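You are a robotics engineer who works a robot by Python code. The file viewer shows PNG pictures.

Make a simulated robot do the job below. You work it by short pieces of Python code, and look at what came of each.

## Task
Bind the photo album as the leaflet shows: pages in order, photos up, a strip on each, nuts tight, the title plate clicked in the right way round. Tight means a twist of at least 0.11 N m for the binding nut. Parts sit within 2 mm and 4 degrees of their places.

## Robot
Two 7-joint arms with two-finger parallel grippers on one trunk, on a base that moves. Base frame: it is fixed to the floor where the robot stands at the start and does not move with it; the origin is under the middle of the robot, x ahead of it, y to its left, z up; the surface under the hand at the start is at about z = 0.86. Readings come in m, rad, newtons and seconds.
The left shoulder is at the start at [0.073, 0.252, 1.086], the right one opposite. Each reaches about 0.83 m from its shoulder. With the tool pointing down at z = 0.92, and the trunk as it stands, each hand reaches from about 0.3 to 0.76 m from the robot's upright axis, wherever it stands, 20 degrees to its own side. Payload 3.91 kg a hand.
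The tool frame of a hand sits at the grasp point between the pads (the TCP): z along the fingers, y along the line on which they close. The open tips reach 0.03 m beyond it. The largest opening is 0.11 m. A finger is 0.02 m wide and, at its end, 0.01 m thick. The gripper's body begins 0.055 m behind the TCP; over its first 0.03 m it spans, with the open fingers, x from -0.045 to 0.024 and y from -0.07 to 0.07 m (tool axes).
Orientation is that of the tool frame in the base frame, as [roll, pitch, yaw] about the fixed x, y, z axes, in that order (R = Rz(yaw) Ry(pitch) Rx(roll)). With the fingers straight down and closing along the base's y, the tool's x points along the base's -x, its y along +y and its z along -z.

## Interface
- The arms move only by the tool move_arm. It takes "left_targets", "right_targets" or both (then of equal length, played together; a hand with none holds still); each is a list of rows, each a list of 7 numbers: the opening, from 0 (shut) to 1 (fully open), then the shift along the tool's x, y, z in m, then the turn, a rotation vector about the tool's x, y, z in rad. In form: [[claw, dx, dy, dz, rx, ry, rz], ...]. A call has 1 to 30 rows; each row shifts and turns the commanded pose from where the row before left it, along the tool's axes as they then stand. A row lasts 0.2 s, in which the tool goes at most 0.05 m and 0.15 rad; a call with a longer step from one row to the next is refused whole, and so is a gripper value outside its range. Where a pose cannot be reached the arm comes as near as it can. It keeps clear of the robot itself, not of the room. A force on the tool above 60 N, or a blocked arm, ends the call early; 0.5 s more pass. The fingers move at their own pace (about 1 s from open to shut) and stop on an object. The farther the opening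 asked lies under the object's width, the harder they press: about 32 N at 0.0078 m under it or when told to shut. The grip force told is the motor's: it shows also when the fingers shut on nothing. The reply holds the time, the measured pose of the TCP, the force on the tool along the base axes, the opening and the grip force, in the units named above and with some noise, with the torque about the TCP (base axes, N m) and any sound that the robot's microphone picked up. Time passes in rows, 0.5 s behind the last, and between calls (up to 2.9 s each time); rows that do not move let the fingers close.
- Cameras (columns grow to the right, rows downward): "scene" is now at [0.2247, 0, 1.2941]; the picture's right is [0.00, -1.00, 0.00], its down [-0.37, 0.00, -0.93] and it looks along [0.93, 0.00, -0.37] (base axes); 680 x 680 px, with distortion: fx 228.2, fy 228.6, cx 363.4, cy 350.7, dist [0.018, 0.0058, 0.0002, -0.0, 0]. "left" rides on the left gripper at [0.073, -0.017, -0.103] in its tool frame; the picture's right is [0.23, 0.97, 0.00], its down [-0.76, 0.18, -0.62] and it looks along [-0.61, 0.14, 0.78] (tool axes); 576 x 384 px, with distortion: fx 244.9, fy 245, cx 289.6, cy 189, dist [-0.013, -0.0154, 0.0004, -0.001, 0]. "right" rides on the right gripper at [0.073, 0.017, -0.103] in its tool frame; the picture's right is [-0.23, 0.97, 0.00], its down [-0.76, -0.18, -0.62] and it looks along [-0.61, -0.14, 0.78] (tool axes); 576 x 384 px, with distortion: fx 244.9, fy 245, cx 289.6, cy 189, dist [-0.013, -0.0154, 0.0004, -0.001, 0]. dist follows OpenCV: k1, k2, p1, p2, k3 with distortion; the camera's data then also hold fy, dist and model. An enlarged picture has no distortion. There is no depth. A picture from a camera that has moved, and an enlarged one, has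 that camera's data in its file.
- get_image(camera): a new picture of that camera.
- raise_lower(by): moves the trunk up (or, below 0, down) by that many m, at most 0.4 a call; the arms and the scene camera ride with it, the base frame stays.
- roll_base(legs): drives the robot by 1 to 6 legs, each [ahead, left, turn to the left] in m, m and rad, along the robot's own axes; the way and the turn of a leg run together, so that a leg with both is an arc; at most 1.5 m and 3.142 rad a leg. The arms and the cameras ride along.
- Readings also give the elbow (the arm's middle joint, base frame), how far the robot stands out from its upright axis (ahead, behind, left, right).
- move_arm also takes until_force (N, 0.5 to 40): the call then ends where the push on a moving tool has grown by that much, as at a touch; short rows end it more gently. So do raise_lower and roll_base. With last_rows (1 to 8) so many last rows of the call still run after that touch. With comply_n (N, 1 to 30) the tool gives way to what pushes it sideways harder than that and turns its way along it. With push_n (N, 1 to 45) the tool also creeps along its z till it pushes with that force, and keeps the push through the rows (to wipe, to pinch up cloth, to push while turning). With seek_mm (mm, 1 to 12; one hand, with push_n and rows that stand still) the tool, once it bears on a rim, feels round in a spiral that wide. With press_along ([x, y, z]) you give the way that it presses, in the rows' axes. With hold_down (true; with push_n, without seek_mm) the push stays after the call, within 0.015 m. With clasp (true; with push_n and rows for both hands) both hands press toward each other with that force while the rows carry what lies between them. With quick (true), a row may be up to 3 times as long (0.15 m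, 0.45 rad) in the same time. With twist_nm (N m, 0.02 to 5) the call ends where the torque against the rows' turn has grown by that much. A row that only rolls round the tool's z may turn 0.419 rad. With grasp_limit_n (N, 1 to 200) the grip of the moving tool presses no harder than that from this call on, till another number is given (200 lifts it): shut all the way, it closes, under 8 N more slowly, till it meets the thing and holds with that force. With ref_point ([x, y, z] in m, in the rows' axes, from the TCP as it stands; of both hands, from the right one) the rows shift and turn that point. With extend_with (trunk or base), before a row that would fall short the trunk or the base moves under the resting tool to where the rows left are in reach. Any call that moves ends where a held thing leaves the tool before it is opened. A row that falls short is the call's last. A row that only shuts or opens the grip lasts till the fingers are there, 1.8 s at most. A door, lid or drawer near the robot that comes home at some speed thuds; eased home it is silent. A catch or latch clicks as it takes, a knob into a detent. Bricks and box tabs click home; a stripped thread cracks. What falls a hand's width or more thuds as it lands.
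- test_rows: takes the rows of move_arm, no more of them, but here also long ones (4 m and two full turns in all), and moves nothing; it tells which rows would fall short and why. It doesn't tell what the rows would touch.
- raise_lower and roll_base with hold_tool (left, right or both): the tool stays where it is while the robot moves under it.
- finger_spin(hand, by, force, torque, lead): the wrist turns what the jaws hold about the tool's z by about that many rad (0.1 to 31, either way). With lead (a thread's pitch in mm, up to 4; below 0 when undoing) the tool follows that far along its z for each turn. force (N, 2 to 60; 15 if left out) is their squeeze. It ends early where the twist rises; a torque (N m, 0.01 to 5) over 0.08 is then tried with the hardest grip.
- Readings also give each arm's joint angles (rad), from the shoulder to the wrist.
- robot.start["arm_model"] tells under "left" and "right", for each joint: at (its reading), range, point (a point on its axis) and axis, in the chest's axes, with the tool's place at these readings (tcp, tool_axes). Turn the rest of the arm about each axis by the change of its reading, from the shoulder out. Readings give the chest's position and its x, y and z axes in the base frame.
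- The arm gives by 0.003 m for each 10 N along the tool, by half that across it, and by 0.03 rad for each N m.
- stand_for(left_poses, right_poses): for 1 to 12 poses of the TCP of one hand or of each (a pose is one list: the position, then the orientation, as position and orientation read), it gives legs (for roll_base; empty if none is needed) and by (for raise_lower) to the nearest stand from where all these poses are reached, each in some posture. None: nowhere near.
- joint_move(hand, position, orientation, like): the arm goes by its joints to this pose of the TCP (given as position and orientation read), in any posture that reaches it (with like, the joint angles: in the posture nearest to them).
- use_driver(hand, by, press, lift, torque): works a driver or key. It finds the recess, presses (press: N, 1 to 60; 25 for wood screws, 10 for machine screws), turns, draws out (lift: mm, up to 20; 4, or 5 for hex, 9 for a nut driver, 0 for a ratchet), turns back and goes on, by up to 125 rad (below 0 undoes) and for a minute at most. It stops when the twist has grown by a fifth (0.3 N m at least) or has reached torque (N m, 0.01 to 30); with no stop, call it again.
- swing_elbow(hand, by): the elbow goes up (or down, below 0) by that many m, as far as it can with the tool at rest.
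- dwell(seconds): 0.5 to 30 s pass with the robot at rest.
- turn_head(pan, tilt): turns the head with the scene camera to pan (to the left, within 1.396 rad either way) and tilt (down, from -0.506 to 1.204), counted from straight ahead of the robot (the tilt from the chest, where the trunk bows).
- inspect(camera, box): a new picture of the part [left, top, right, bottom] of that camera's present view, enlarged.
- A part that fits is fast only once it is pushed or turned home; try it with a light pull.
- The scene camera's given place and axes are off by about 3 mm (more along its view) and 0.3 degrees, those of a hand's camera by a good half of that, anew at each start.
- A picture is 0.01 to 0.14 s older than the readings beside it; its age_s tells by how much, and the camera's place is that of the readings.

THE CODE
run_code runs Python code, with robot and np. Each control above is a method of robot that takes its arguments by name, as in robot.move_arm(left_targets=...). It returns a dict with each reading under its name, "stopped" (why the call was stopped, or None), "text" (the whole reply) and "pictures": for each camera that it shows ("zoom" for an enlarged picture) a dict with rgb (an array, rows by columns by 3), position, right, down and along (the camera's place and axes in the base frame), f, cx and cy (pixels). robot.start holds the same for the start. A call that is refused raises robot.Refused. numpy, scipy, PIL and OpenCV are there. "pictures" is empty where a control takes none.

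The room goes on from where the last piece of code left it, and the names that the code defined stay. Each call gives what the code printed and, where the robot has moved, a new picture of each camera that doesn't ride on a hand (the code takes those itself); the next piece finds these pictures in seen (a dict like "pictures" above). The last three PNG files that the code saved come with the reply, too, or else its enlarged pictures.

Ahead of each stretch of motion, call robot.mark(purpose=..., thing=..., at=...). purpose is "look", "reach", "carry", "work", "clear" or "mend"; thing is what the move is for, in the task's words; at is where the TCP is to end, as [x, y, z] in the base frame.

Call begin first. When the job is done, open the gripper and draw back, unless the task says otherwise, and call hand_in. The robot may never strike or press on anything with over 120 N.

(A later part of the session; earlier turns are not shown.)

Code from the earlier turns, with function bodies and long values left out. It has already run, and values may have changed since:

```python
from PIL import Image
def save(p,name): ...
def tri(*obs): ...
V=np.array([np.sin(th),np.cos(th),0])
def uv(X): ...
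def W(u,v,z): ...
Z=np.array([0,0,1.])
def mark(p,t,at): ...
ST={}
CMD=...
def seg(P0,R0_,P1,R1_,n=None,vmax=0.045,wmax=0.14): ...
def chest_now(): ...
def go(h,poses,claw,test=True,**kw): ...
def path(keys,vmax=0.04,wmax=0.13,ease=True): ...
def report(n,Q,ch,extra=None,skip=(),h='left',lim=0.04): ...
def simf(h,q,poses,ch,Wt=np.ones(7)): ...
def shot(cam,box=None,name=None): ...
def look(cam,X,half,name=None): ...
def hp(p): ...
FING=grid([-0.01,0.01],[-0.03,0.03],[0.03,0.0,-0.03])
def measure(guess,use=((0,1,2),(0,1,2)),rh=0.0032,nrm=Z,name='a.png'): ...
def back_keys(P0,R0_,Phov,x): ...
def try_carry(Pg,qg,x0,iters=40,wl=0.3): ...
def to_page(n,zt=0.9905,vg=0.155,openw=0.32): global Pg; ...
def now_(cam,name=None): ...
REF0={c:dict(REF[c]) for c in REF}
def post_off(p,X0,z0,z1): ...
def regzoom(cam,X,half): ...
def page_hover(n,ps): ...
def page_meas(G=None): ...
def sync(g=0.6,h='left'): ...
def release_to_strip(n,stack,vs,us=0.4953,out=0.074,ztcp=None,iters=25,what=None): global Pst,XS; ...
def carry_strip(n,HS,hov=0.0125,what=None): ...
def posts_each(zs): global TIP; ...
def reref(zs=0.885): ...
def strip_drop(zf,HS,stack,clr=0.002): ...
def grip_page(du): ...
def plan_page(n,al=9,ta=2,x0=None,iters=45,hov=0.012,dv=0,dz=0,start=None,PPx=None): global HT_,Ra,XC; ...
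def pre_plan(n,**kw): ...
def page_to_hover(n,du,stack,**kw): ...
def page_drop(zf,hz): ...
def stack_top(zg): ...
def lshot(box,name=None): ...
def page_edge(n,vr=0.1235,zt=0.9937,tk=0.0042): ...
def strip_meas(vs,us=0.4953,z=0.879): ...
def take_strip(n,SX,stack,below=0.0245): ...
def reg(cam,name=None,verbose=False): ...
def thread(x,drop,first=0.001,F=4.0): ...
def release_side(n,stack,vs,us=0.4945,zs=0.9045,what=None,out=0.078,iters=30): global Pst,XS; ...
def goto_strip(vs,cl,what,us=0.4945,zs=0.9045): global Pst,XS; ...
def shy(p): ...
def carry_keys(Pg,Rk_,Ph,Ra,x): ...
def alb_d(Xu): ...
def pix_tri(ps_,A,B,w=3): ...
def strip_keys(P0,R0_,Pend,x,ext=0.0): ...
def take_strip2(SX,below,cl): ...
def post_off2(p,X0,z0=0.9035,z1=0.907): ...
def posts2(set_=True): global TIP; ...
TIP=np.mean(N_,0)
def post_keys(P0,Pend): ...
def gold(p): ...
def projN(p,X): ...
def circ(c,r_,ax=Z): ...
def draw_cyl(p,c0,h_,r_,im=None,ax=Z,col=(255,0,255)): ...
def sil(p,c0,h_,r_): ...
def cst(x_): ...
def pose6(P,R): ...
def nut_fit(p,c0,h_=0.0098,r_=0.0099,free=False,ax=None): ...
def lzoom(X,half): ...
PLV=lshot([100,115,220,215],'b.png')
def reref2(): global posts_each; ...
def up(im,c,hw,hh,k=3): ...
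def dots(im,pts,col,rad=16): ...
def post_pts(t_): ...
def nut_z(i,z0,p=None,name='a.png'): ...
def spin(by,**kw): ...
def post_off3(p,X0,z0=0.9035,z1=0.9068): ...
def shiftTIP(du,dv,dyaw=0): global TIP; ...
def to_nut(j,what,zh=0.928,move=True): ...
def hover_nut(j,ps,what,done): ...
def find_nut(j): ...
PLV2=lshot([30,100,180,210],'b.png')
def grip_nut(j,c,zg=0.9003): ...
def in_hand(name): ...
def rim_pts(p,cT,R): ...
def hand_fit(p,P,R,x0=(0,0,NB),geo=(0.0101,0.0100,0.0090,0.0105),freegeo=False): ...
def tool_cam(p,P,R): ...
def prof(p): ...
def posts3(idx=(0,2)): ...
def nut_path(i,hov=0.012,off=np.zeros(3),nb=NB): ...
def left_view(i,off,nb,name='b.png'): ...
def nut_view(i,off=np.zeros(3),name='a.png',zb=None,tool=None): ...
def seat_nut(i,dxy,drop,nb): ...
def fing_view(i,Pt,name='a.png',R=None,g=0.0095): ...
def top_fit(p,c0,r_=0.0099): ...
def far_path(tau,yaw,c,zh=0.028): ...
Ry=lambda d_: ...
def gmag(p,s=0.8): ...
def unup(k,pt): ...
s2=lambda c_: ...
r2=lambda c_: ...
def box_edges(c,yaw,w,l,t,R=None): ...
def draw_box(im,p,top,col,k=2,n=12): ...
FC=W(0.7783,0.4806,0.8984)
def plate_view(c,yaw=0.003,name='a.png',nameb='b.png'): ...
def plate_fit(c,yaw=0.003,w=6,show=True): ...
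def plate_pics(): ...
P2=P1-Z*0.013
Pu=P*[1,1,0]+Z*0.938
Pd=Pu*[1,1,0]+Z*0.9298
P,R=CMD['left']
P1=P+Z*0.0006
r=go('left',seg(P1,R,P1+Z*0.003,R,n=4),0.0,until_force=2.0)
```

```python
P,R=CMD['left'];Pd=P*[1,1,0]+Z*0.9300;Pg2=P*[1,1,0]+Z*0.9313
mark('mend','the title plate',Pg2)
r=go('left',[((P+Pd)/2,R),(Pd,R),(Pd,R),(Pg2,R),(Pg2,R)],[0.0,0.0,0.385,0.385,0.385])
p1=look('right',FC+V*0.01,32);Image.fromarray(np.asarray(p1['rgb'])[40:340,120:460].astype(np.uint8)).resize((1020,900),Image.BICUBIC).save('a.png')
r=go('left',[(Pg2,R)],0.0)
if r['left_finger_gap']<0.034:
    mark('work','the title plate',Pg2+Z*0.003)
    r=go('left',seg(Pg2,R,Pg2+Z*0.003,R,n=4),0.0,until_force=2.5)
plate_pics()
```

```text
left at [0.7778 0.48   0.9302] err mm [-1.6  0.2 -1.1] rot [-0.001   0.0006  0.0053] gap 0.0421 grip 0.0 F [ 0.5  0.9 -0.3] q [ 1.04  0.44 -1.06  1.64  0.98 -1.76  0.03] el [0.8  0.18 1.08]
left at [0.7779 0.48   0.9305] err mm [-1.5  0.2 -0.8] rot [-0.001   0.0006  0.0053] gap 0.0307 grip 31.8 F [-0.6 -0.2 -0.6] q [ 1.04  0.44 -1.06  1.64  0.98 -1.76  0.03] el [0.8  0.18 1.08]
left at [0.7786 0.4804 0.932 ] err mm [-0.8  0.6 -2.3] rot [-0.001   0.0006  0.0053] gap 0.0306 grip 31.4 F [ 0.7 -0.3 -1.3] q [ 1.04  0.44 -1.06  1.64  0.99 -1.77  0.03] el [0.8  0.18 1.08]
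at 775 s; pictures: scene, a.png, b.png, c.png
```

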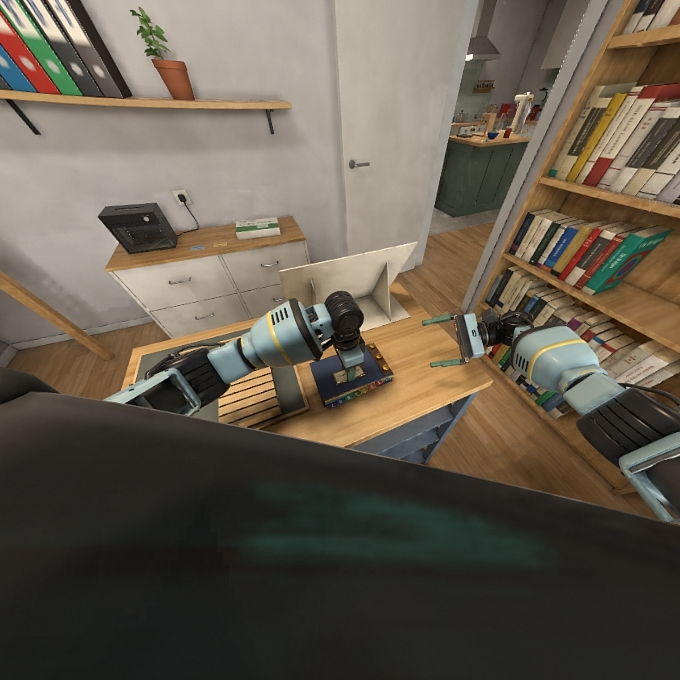

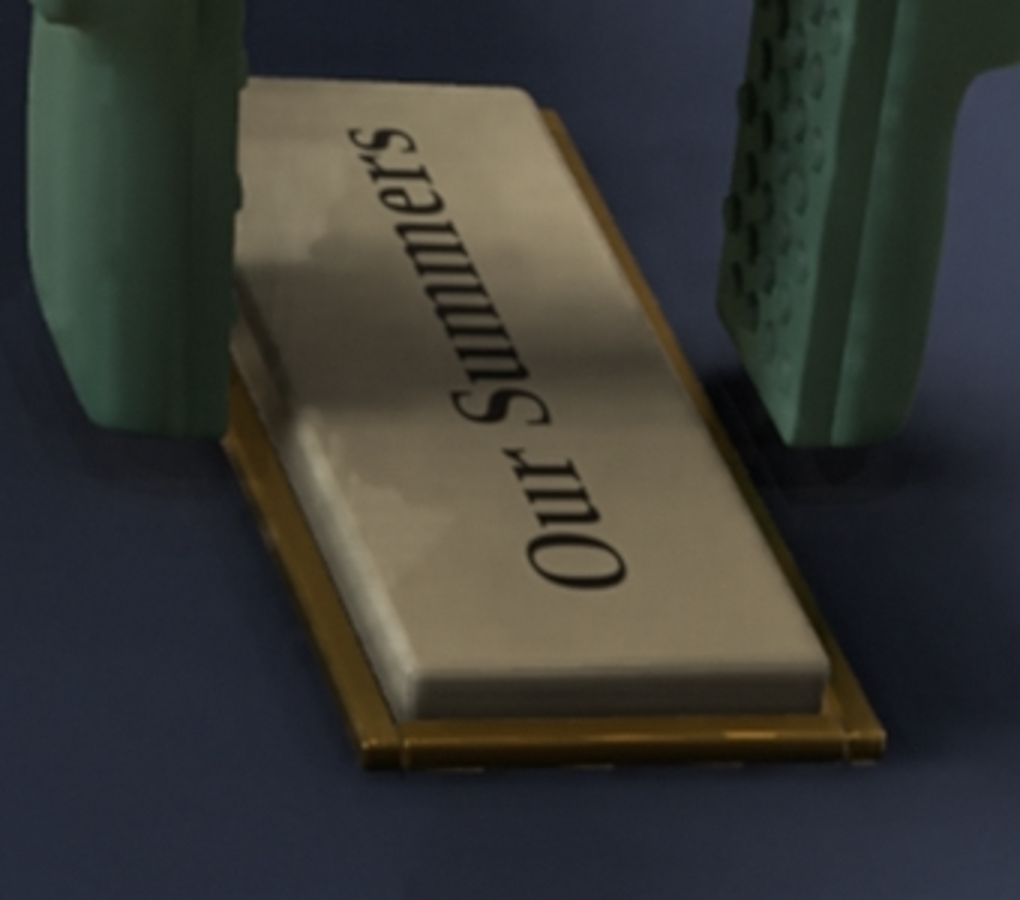

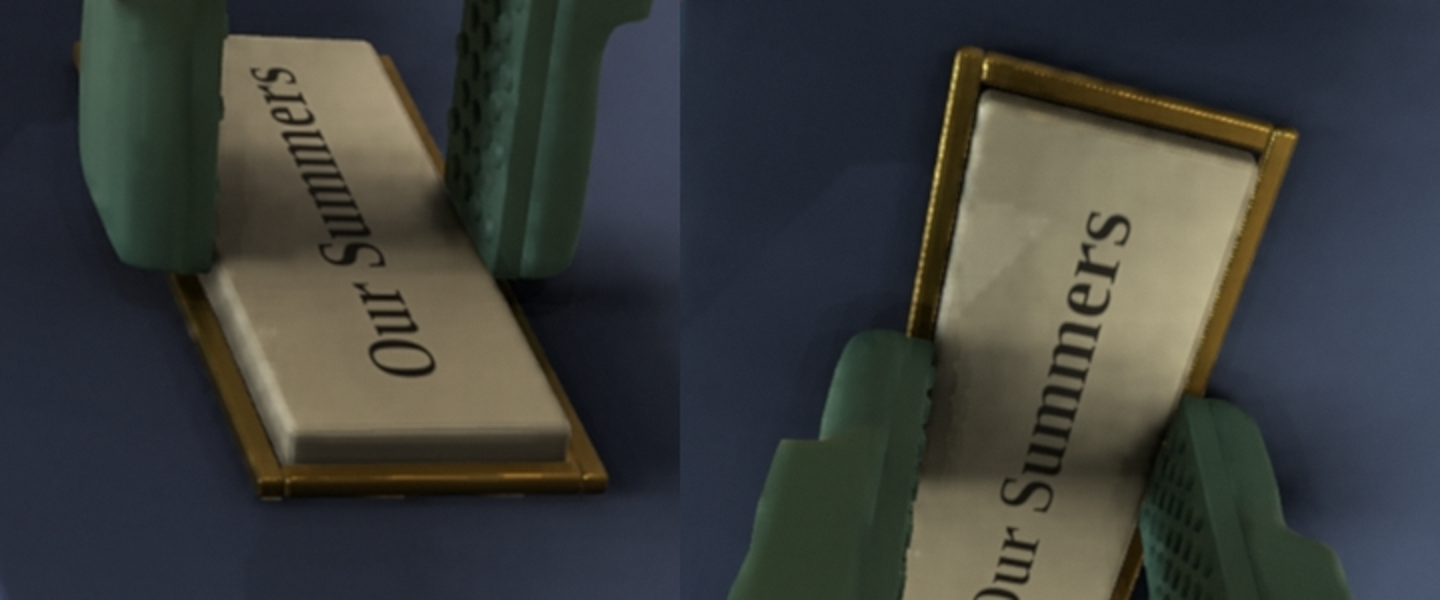

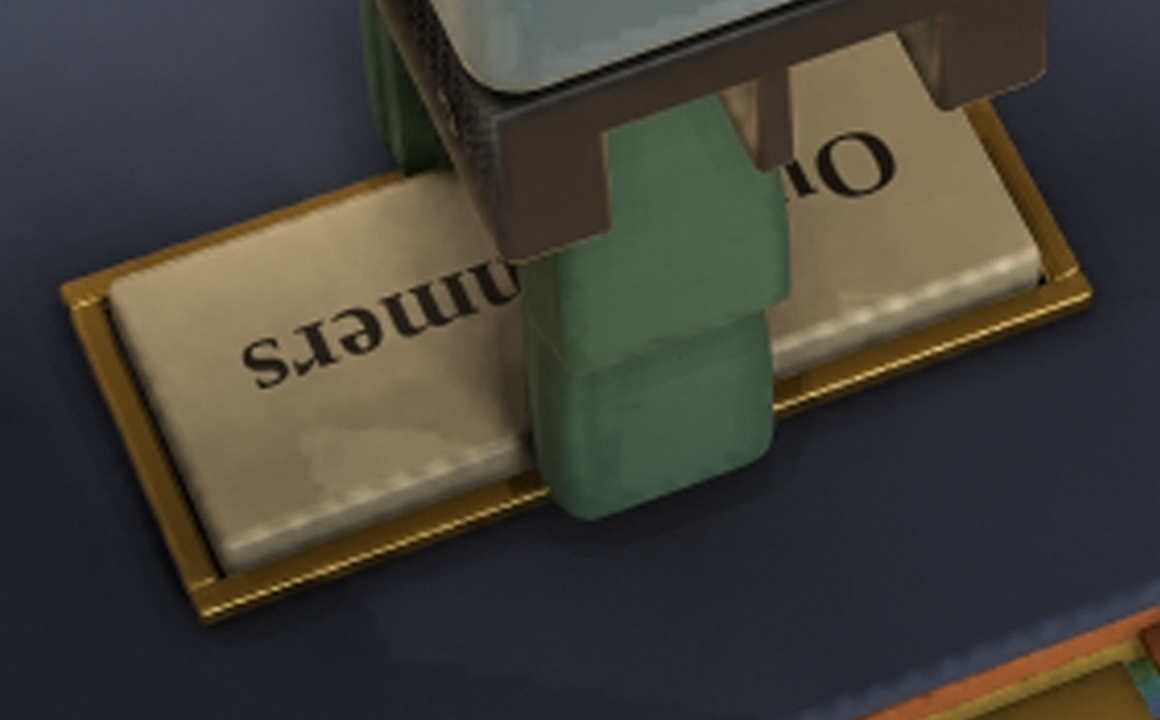

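```python
P,R=CMD['left'];Pd=P*[1,1,0]+Z*0.9308;Pe=W(0.76,0.24,1.03)
back=path([(Pd,R),(Pd+Z*0.04,R),(W(0.77,0.36,1.015),R),(Pe,R)],vmax=0.035)
ps=[((P+Pd)/2,R),(Pd,R),(Pd,R)]+back
Q,E=simf('left',np.array(ST['left_joint angles']),ps,chest_now());report('',Q[5:],chest_now(),FING,lim=0.04);print(E,Q[:,5].min())
mark('clear','the title plate',Pe)
r=go('left',ps,[0.0,0.0,0.40]+[0.45]*2+[0.7]*(len(back)-2))
a=shot('scene',REF0['scene']['box'],'a.png');b=shot('right',REF0['right']['box']);Image.fromarray(np.asarray(b['rgb']).astype(np.uint8)).resize((1152,768),Image.BICUBIC).save('b.png')
p=look('right',TIP[1]-Z*0.015,46);Image.fromarray(np.asarray(p['rgb']).astype(np.uint8)).resize((1152,768),Image.BICUBIC).save('c.png')
```

```text
8 q [ 0.84  1.2  -0.71  2.23  1.37 -1.77 -0.07] el [ 0.81 -0.06  1.17] dq 0.12 min|j6| 1.77 {}
0.0005056167283904086 -1.9172100767308224
left at [0.7612 0.2403 1.0291] err mm [ 1.2  0.3 -0.9] rot [0.002  0.0016 0.0033] gap 0.0766 grip 0.0 F [-0.6 -0.1 -0.7] q [ 1.03  1.26 -0.96  2.24  1.4  -1.66 -0.04] el [ 0.81 -0.06  1.2 ]
at 778 s; pictures: scene, a.png, b.png, c.png
```

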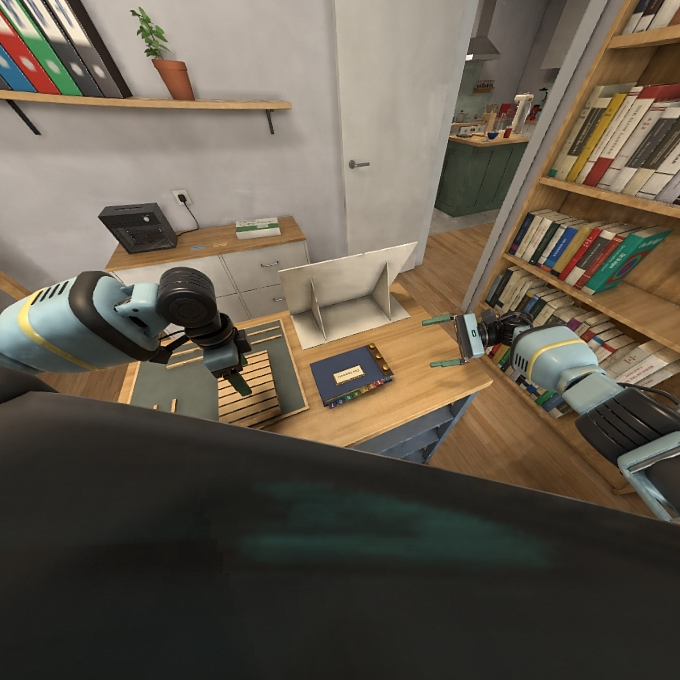

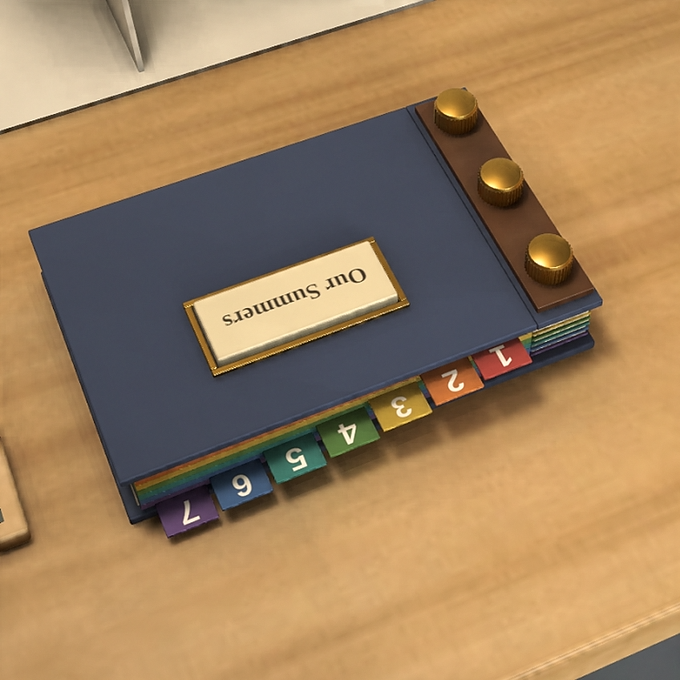

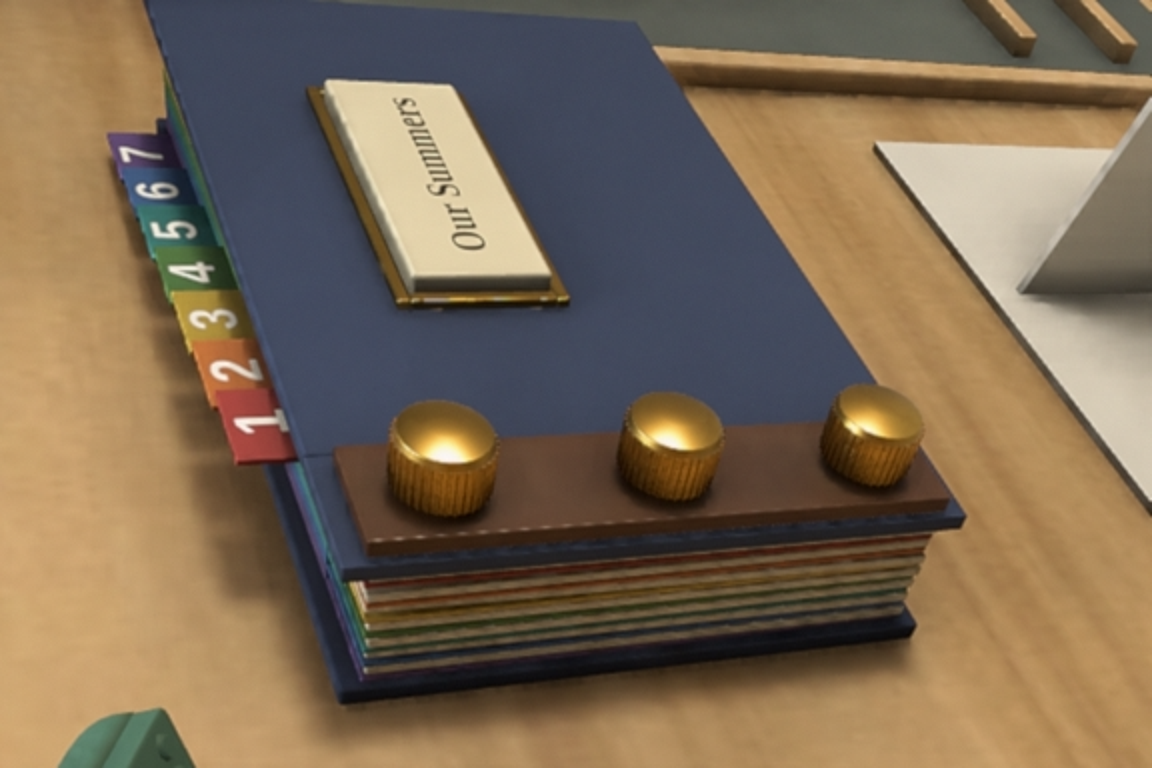

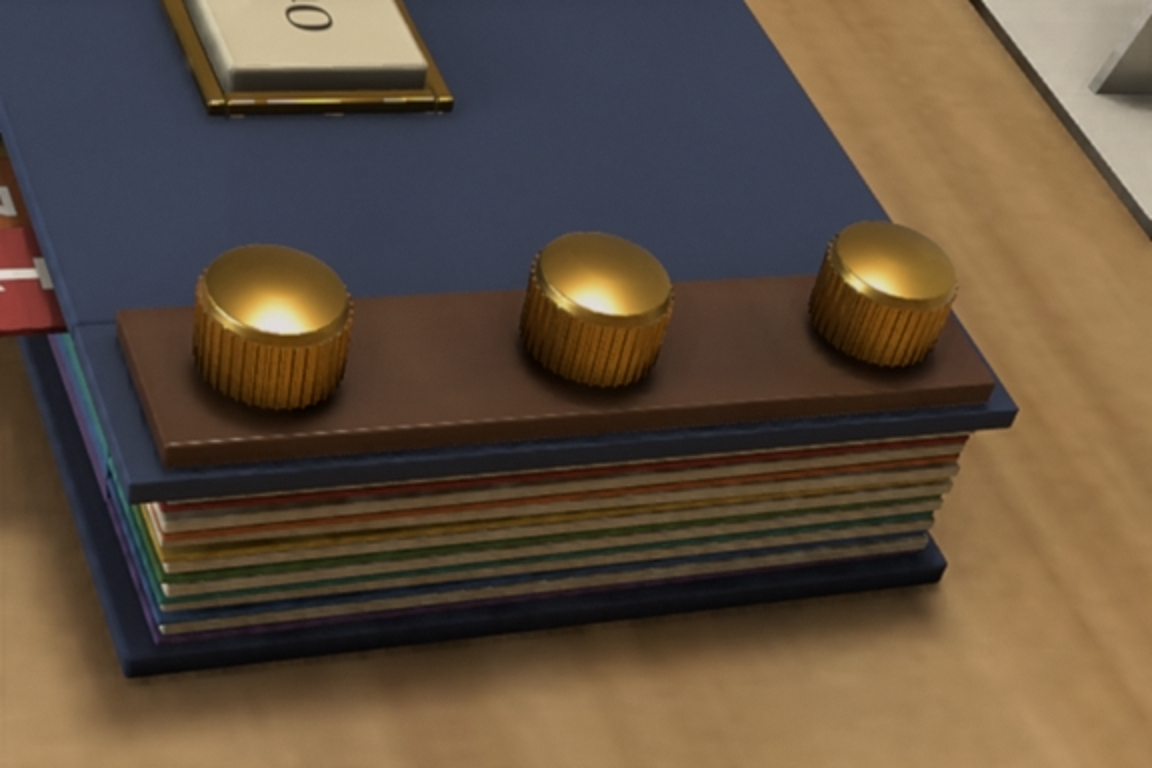

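```python
for k_,(A_,B_) in {'rail top':((326,175),(258,158)),'rail foot':((341,158),(277,139)),'rail2 top':((343,333),(306,312)),'rail2 foot':((353,313),(323,291))}.items():
    X_,e_=tri((PLV,*A_),(PLV2,*B_))[:2];print(k_,uv(X_).round(4),np.round(e_,4))
reref2();ps_=[reg('scene'),reg('right')]
for nm,A_,B_ in(('cover +u+v',(602,299),(171.5,284)),('cover -u-v',(29,231),(318,11)),('frame +u+v',(409,302),(198,149)),('frame +u-v',(215,375),(153,44)),('plate +u+v',(397,289),(206,138)),('plate +u-v',(222,358),(162.5,40.5)),('plate -u-v',(194,300),(225.5,42)),('plate -u+v',(370,240),(275,137))):
    X_,e_=tri((ps_[0],*A_),(ps_[1],*B_))[:2];print(nm,uv(X_).round(4),np.round(e_,4))
print(ST['left_finger_gap'],ST['right_finger_gap'],ST['left_wrist_force'],ST['right_wrist_force'])
robot.get_image(camera='scene');save(shot('scene',[110,225,510,480]),'a.png')
```

```text
rail top [ 0.6508 -0.0104  0.875 ] [0.0001 0.0001]
rail foot [ 0.6495 -0.0122  0.8702] [0.0006 0.0006]
rail2 top [0.6498 0.0309 0.8758] [0.0001 0.0001]
rail2 foot [0.6503 0.0311 0.8682] [0.0004 0.0004]
cover +u+v [0.8264 0.6003 0.8958] [0.0007 0.0007]
cover -u-v [0.6938 0.389  0.8957] [0.0001 0.0001]
frame +u+v [0.7975 0.5243 0.8992] [0.0007 0.0007]
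frame +u-v [0.798  0.4386 0.8985] [0.0004 0.0004]
plate +u+v [0.7928 0.5213 0.9028] [0.0016 0.0016]
plate +u-v [0.7945 0.4433 0.9027] [0.0005 0.0005]
plate -u-v [0.7632 0.442  0.9028] [0.0006 0.0006]
plate -u+v [0.7629 0.5212 0.9023] [0.0003 0.0003]
0.0766 0.1101 [-0.6, 0.1, -0.7] [0.1, 0.5, -0.7]
at 778 s; pictures: a.png
```

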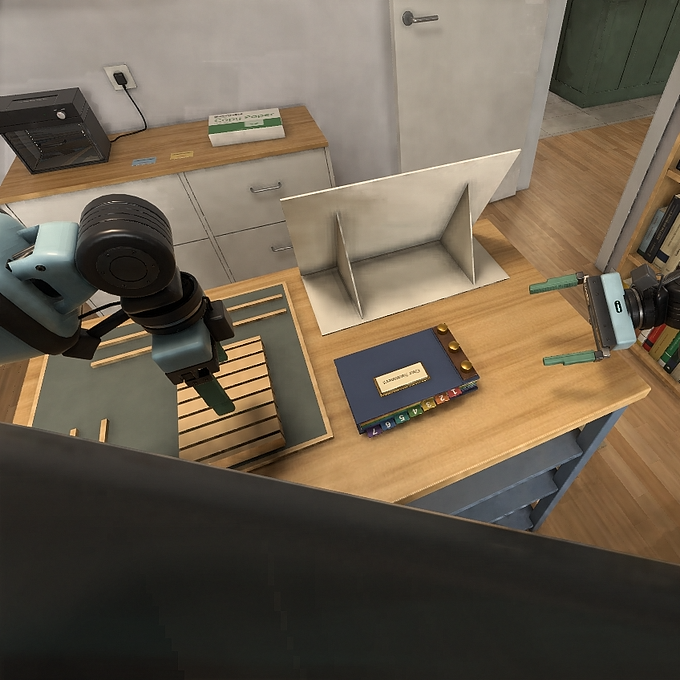

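Request:
hand_in()

```text
Handed in.
```

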